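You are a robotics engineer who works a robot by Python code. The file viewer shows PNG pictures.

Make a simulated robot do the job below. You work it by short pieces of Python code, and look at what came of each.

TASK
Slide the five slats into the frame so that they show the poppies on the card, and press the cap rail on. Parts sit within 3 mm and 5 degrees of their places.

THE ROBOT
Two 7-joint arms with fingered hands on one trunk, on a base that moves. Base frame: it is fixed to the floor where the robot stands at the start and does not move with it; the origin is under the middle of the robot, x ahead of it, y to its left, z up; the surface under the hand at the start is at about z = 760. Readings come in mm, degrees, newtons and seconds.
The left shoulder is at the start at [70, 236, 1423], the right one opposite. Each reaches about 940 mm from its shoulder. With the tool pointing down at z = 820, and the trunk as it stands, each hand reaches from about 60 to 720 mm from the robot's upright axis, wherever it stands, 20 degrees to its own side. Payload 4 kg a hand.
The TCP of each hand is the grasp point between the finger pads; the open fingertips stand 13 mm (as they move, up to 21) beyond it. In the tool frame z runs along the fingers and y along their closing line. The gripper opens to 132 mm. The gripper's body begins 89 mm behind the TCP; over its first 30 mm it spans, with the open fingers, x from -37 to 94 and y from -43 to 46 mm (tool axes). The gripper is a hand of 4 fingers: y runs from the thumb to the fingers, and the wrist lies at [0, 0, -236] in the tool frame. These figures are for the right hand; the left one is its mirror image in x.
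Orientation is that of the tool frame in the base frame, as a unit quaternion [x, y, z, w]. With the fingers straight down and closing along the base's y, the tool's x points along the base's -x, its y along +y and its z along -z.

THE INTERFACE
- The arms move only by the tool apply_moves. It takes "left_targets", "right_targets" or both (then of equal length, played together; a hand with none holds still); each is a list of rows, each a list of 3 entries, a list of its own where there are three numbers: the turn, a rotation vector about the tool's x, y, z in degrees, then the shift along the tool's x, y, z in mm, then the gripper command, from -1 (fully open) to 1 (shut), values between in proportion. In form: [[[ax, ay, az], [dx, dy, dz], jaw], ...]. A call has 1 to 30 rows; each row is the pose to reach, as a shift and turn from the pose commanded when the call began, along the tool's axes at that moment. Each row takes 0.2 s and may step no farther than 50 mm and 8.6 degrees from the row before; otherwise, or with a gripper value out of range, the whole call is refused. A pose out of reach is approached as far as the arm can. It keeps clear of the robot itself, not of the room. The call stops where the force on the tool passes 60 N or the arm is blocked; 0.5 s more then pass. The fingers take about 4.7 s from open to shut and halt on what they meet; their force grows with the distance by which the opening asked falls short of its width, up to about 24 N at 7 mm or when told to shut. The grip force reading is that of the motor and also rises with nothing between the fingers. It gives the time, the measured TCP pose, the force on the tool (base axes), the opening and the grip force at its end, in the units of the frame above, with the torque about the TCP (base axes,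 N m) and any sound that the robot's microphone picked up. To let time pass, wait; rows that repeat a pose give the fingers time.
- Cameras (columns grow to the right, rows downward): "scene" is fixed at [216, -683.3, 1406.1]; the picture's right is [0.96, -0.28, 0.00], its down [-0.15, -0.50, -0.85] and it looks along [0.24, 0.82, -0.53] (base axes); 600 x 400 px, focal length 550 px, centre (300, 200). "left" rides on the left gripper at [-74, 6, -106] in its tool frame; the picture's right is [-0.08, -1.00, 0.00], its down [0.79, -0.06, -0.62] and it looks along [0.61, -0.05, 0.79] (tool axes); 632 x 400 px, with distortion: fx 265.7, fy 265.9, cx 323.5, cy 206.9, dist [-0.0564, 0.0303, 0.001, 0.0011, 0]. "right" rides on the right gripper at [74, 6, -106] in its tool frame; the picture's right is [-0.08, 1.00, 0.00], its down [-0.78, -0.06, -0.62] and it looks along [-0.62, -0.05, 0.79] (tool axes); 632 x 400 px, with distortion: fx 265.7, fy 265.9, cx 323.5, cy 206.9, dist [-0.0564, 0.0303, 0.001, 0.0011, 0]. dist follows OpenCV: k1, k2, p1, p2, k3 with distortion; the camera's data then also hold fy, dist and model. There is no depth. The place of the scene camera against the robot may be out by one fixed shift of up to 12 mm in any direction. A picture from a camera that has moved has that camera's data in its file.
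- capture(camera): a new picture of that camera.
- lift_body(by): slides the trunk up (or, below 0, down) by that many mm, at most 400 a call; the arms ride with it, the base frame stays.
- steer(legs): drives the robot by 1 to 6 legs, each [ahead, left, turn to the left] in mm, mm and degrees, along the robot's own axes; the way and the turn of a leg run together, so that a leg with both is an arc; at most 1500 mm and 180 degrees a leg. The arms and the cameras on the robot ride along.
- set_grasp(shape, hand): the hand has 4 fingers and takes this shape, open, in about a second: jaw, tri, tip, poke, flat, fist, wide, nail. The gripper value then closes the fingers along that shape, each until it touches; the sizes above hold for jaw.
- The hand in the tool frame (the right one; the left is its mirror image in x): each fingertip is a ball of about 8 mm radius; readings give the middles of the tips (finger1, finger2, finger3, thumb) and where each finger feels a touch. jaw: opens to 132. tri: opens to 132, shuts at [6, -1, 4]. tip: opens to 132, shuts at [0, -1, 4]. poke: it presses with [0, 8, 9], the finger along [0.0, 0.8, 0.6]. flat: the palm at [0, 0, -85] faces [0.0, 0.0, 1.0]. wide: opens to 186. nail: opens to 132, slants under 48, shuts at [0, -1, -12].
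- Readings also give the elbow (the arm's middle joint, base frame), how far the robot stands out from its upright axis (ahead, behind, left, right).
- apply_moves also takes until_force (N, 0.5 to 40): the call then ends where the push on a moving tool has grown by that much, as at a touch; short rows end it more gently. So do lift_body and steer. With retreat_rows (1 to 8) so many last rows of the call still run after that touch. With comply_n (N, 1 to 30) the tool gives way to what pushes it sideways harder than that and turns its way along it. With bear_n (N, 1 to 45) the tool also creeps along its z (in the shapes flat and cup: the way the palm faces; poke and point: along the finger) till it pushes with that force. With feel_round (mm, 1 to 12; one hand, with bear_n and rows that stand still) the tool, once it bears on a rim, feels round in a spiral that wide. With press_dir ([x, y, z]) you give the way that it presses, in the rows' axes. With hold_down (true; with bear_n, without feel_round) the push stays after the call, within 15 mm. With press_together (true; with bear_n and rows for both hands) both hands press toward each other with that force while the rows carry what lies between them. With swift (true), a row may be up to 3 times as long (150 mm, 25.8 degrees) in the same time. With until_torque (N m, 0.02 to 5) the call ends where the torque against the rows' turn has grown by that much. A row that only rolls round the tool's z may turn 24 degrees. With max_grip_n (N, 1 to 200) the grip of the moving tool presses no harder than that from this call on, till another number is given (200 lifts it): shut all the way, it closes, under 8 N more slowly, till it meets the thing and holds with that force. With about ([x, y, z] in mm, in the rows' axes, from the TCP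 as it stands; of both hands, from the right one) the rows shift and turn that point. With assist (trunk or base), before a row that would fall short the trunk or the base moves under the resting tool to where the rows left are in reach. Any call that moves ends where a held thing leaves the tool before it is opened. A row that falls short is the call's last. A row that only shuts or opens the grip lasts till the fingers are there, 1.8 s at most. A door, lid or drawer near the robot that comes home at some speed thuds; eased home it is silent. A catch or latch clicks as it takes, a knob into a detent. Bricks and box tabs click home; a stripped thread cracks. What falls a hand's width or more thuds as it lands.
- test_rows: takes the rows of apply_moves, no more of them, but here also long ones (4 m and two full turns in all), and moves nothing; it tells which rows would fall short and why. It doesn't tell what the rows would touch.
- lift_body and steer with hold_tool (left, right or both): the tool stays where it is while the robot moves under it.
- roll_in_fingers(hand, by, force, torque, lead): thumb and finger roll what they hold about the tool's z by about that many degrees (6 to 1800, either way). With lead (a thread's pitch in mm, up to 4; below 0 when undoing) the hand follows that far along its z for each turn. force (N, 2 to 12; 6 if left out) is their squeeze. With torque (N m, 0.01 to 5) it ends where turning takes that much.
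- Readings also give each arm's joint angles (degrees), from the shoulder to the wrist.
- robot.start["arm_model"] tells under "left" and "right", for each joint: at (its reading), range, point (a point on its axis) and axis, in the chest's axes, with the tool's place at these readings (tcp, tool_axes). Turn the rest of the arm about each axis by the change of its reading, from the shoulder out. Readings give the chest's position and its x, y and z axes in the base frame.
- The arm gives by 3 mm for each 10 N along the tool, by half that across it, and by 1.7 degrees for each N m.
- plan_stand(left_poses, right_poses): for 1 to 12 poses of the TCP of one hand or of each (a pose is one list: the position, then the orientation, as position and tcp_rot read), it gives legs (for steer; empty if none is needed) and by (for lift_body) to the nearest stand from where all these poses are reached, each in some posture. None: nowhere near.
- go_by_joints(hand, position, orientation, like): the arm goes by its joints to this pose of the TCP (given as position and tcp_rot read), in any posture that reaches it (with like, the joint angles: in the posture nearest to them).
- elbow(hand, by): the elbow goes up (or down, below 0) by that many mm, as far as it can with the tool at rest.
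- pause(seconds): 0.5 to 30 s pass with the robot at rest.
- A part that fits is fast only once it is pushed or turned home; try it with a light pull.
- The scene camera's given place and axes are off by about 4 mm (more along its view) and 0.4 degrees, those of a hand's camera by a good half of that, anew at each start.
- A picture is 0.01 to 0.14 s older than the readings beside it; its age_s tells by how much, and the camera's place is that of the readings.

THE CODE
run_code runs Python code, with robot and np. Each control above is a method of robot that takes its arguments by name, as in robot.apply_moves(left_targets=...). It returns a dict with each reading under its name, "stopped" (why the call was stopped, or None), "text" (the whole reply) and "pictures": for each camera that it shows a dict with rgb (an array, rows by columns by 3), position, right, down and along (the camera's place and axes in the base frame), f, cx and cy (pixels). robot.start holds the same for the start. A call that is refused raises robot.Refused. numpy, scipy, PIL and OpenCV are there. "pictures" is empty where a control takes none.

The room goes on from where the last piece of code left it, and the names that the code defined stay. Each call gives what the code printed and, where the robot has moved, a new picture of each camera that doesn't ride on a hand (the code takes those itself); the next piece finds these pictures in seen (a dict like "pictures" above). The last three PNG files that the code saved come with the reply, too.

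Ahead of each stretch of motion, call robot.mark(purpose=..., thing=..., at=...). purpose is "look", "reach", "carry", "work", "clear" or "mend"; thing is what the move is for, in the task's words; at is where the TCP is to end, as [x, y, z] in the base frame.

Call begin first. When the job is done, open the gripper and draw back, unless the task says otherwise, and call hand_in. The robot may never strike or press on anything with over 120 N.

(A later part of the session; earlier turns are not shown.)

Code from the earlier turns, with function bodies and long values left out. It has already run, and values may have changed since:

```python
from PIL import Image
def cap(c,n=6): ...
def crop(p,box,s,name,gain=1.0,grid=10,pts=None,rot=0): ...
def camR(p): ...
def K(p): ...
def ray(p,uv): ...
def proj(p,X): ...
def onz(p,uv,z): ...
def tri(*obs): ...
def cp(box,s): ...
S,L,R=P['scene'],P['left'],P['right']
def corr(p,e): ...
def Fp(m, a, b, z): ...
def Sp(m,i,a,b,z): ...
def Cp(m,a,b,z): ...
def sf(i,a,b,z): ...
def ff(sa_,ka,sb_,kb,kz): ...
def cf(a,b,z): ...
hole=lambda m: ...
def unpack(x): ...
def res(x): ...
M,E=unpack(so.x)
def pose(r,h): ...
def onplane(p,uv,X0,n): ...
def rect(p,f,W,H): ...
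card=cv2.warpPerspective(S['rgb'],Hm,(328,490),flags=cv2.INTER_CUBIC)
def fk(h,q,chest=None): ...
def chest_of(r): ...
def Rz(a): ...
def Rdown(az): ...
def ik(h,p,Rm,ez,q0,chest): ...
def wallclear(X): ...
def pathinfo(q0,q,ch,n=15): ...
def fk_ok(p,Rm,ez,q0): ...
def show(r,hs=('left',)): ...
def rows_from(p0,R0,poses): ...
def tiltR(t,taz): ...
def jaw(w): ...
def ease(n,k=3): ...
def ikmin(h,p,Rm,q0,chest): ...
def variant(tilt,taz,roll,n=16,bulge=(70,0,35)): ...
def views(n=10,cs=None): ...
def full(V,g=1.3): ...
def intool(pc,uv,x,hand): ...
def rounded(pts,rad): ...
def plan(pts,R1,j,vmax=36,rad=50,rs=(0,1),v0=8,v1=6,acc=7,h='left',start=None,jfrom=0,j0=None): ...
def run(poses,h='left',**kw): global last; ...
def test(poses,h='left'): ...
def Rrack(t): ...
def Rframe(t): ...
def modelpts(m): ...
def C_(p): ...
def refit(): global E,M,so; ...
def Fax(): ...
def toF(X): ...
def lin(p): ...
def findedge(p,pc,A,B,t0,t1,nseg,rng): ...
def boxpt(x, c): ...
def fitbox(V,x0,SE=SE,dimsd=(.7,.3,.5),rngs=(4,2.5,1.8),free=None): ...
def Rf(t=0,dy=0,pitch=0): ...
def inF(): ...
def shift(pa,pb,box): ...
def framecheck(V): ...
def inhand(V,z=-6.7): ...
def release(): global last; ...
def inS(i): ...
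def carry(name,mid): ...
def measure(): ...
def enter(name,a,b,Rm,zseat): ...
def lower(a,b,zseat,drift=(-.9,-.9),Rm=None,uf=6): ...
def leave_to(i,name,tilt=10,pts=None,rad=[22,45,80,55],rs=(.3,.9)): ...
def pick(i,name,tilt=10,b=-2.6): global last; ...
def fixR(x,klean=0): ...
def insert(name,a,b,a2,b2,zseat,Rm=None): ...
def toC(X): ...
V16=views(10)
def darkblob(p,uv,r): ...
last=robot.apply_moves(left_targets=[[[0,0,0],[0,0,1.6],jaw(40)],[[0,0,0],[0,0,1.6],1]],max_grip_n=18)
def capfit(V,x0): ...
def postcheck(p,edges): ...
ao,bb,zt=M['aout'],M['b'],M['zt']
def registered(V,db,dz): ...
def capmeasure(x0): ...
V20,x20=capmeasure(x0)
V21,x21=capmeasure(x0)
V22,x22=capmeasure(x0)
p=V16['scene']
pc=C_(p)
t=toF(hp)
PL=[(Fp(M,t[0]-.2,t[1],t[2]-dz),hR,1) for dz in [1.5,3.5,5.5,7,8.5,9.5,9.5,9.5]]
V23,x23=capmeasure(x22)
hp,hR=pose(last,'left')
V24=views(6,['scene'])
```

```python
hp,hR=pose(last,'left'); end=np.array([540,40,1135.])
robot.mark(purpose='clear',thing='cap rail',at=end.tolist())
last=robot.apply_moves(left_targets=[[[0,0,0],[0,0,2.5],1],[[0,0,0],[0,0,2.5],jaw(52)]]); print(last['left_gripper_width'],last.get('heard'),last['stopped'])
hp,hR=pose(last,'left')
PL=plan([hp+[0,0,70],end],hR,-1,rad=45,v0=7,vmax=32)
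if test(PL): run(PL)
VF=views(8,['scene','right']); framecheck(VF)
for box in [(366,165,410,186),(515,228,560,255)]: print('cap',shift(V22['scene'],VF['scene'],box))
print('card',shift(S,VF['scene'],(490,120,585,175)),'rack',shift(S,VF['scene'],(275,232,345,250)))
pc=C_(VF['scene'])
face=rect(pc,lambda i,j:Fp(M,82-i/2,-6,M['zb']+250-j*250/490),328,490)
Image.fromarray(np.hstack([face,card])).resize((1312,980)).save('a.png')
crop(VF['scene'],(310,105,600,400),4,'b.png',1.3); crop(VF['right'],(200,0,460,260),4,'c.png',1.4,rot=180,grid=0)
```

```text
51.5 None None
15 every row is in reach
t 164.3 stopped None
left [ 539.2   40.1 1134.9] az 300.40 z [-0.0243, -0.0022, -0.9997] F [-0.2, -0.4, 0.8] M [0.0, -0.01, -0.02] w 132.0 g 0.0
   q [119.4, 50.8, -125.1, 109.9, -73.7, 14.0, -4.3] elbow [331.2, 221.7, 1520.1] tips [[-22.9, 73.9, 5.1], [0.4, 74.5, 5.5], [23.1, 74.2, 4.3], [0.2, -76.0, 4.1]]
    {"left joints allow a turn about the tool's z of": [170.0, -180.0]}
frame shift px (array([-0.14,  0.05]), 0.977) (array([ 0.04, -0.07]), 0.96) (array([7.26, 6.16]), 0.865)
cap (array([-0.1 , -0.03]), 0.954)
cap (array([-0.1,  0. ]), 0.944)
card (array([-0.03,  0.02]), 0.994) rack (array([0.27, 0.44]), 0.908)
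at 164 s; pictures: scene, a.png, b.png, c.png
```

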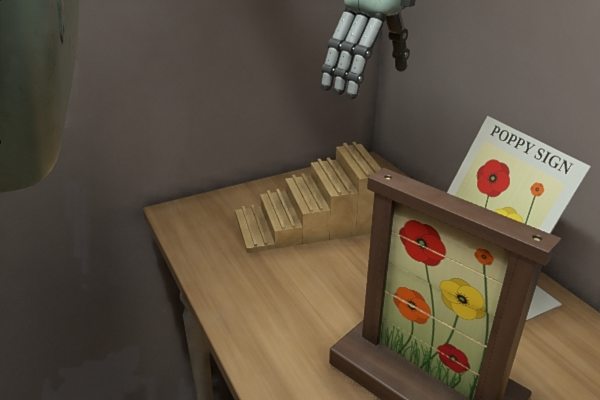

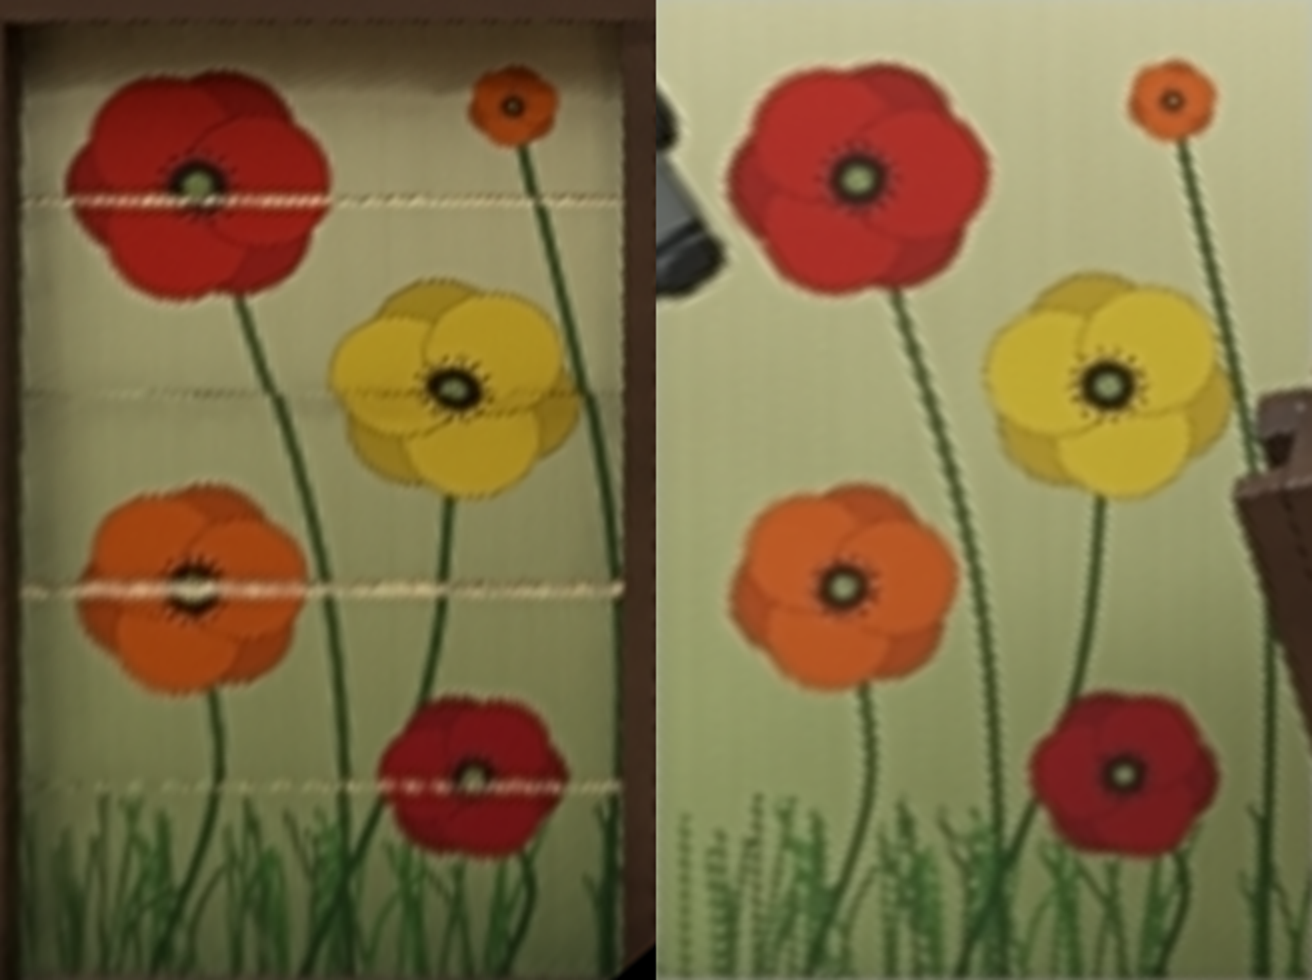

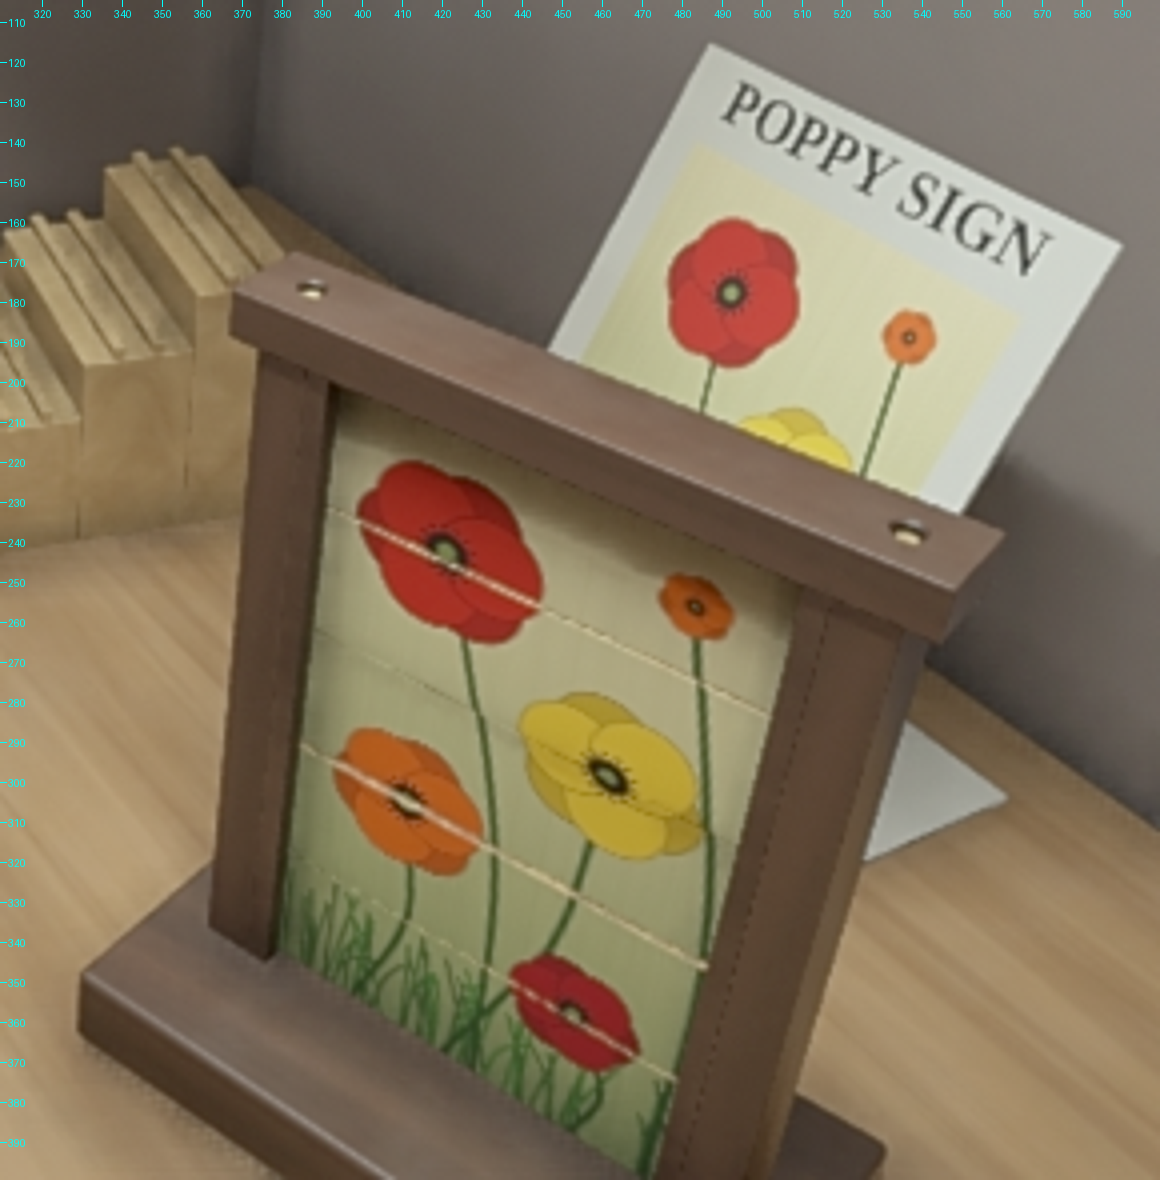

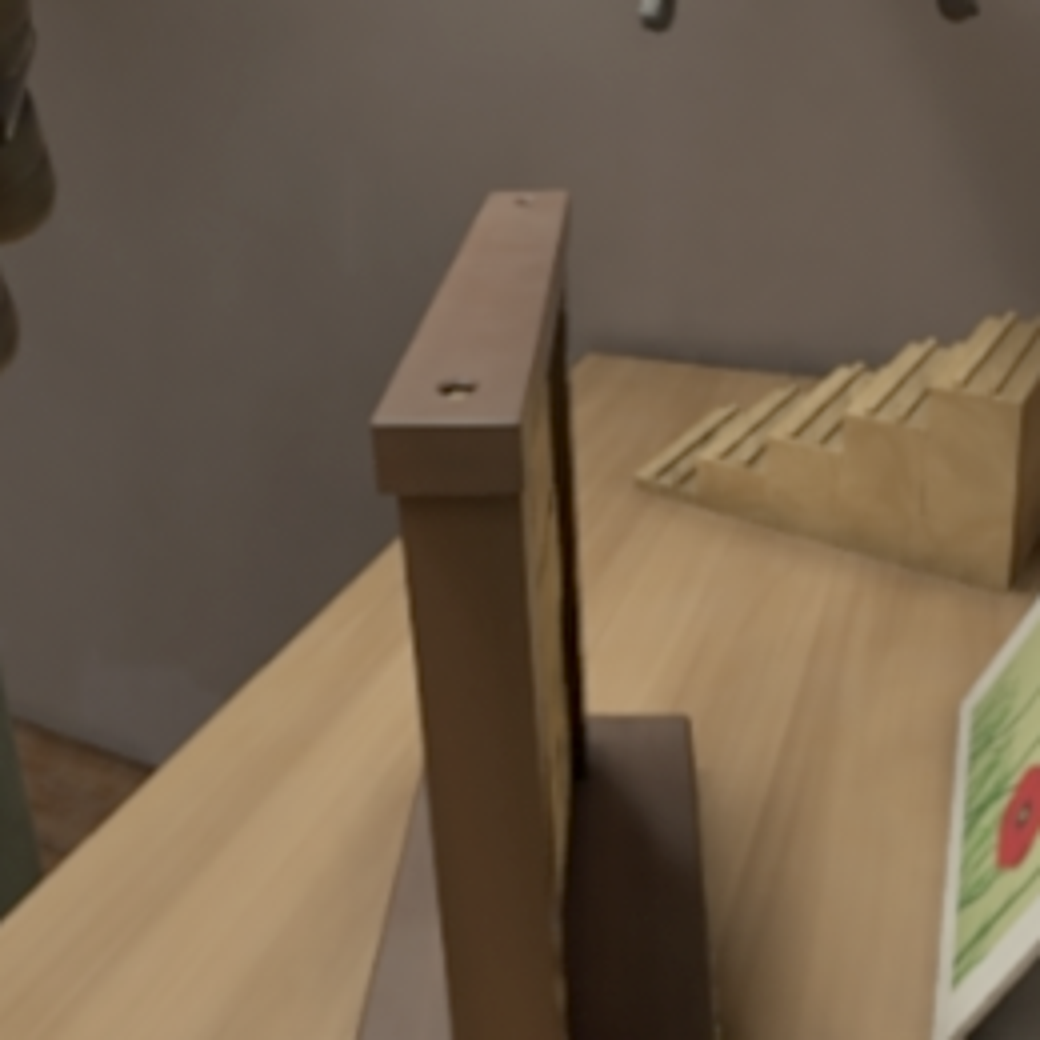

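Request:
hand_in()

```text
Handed in.
```

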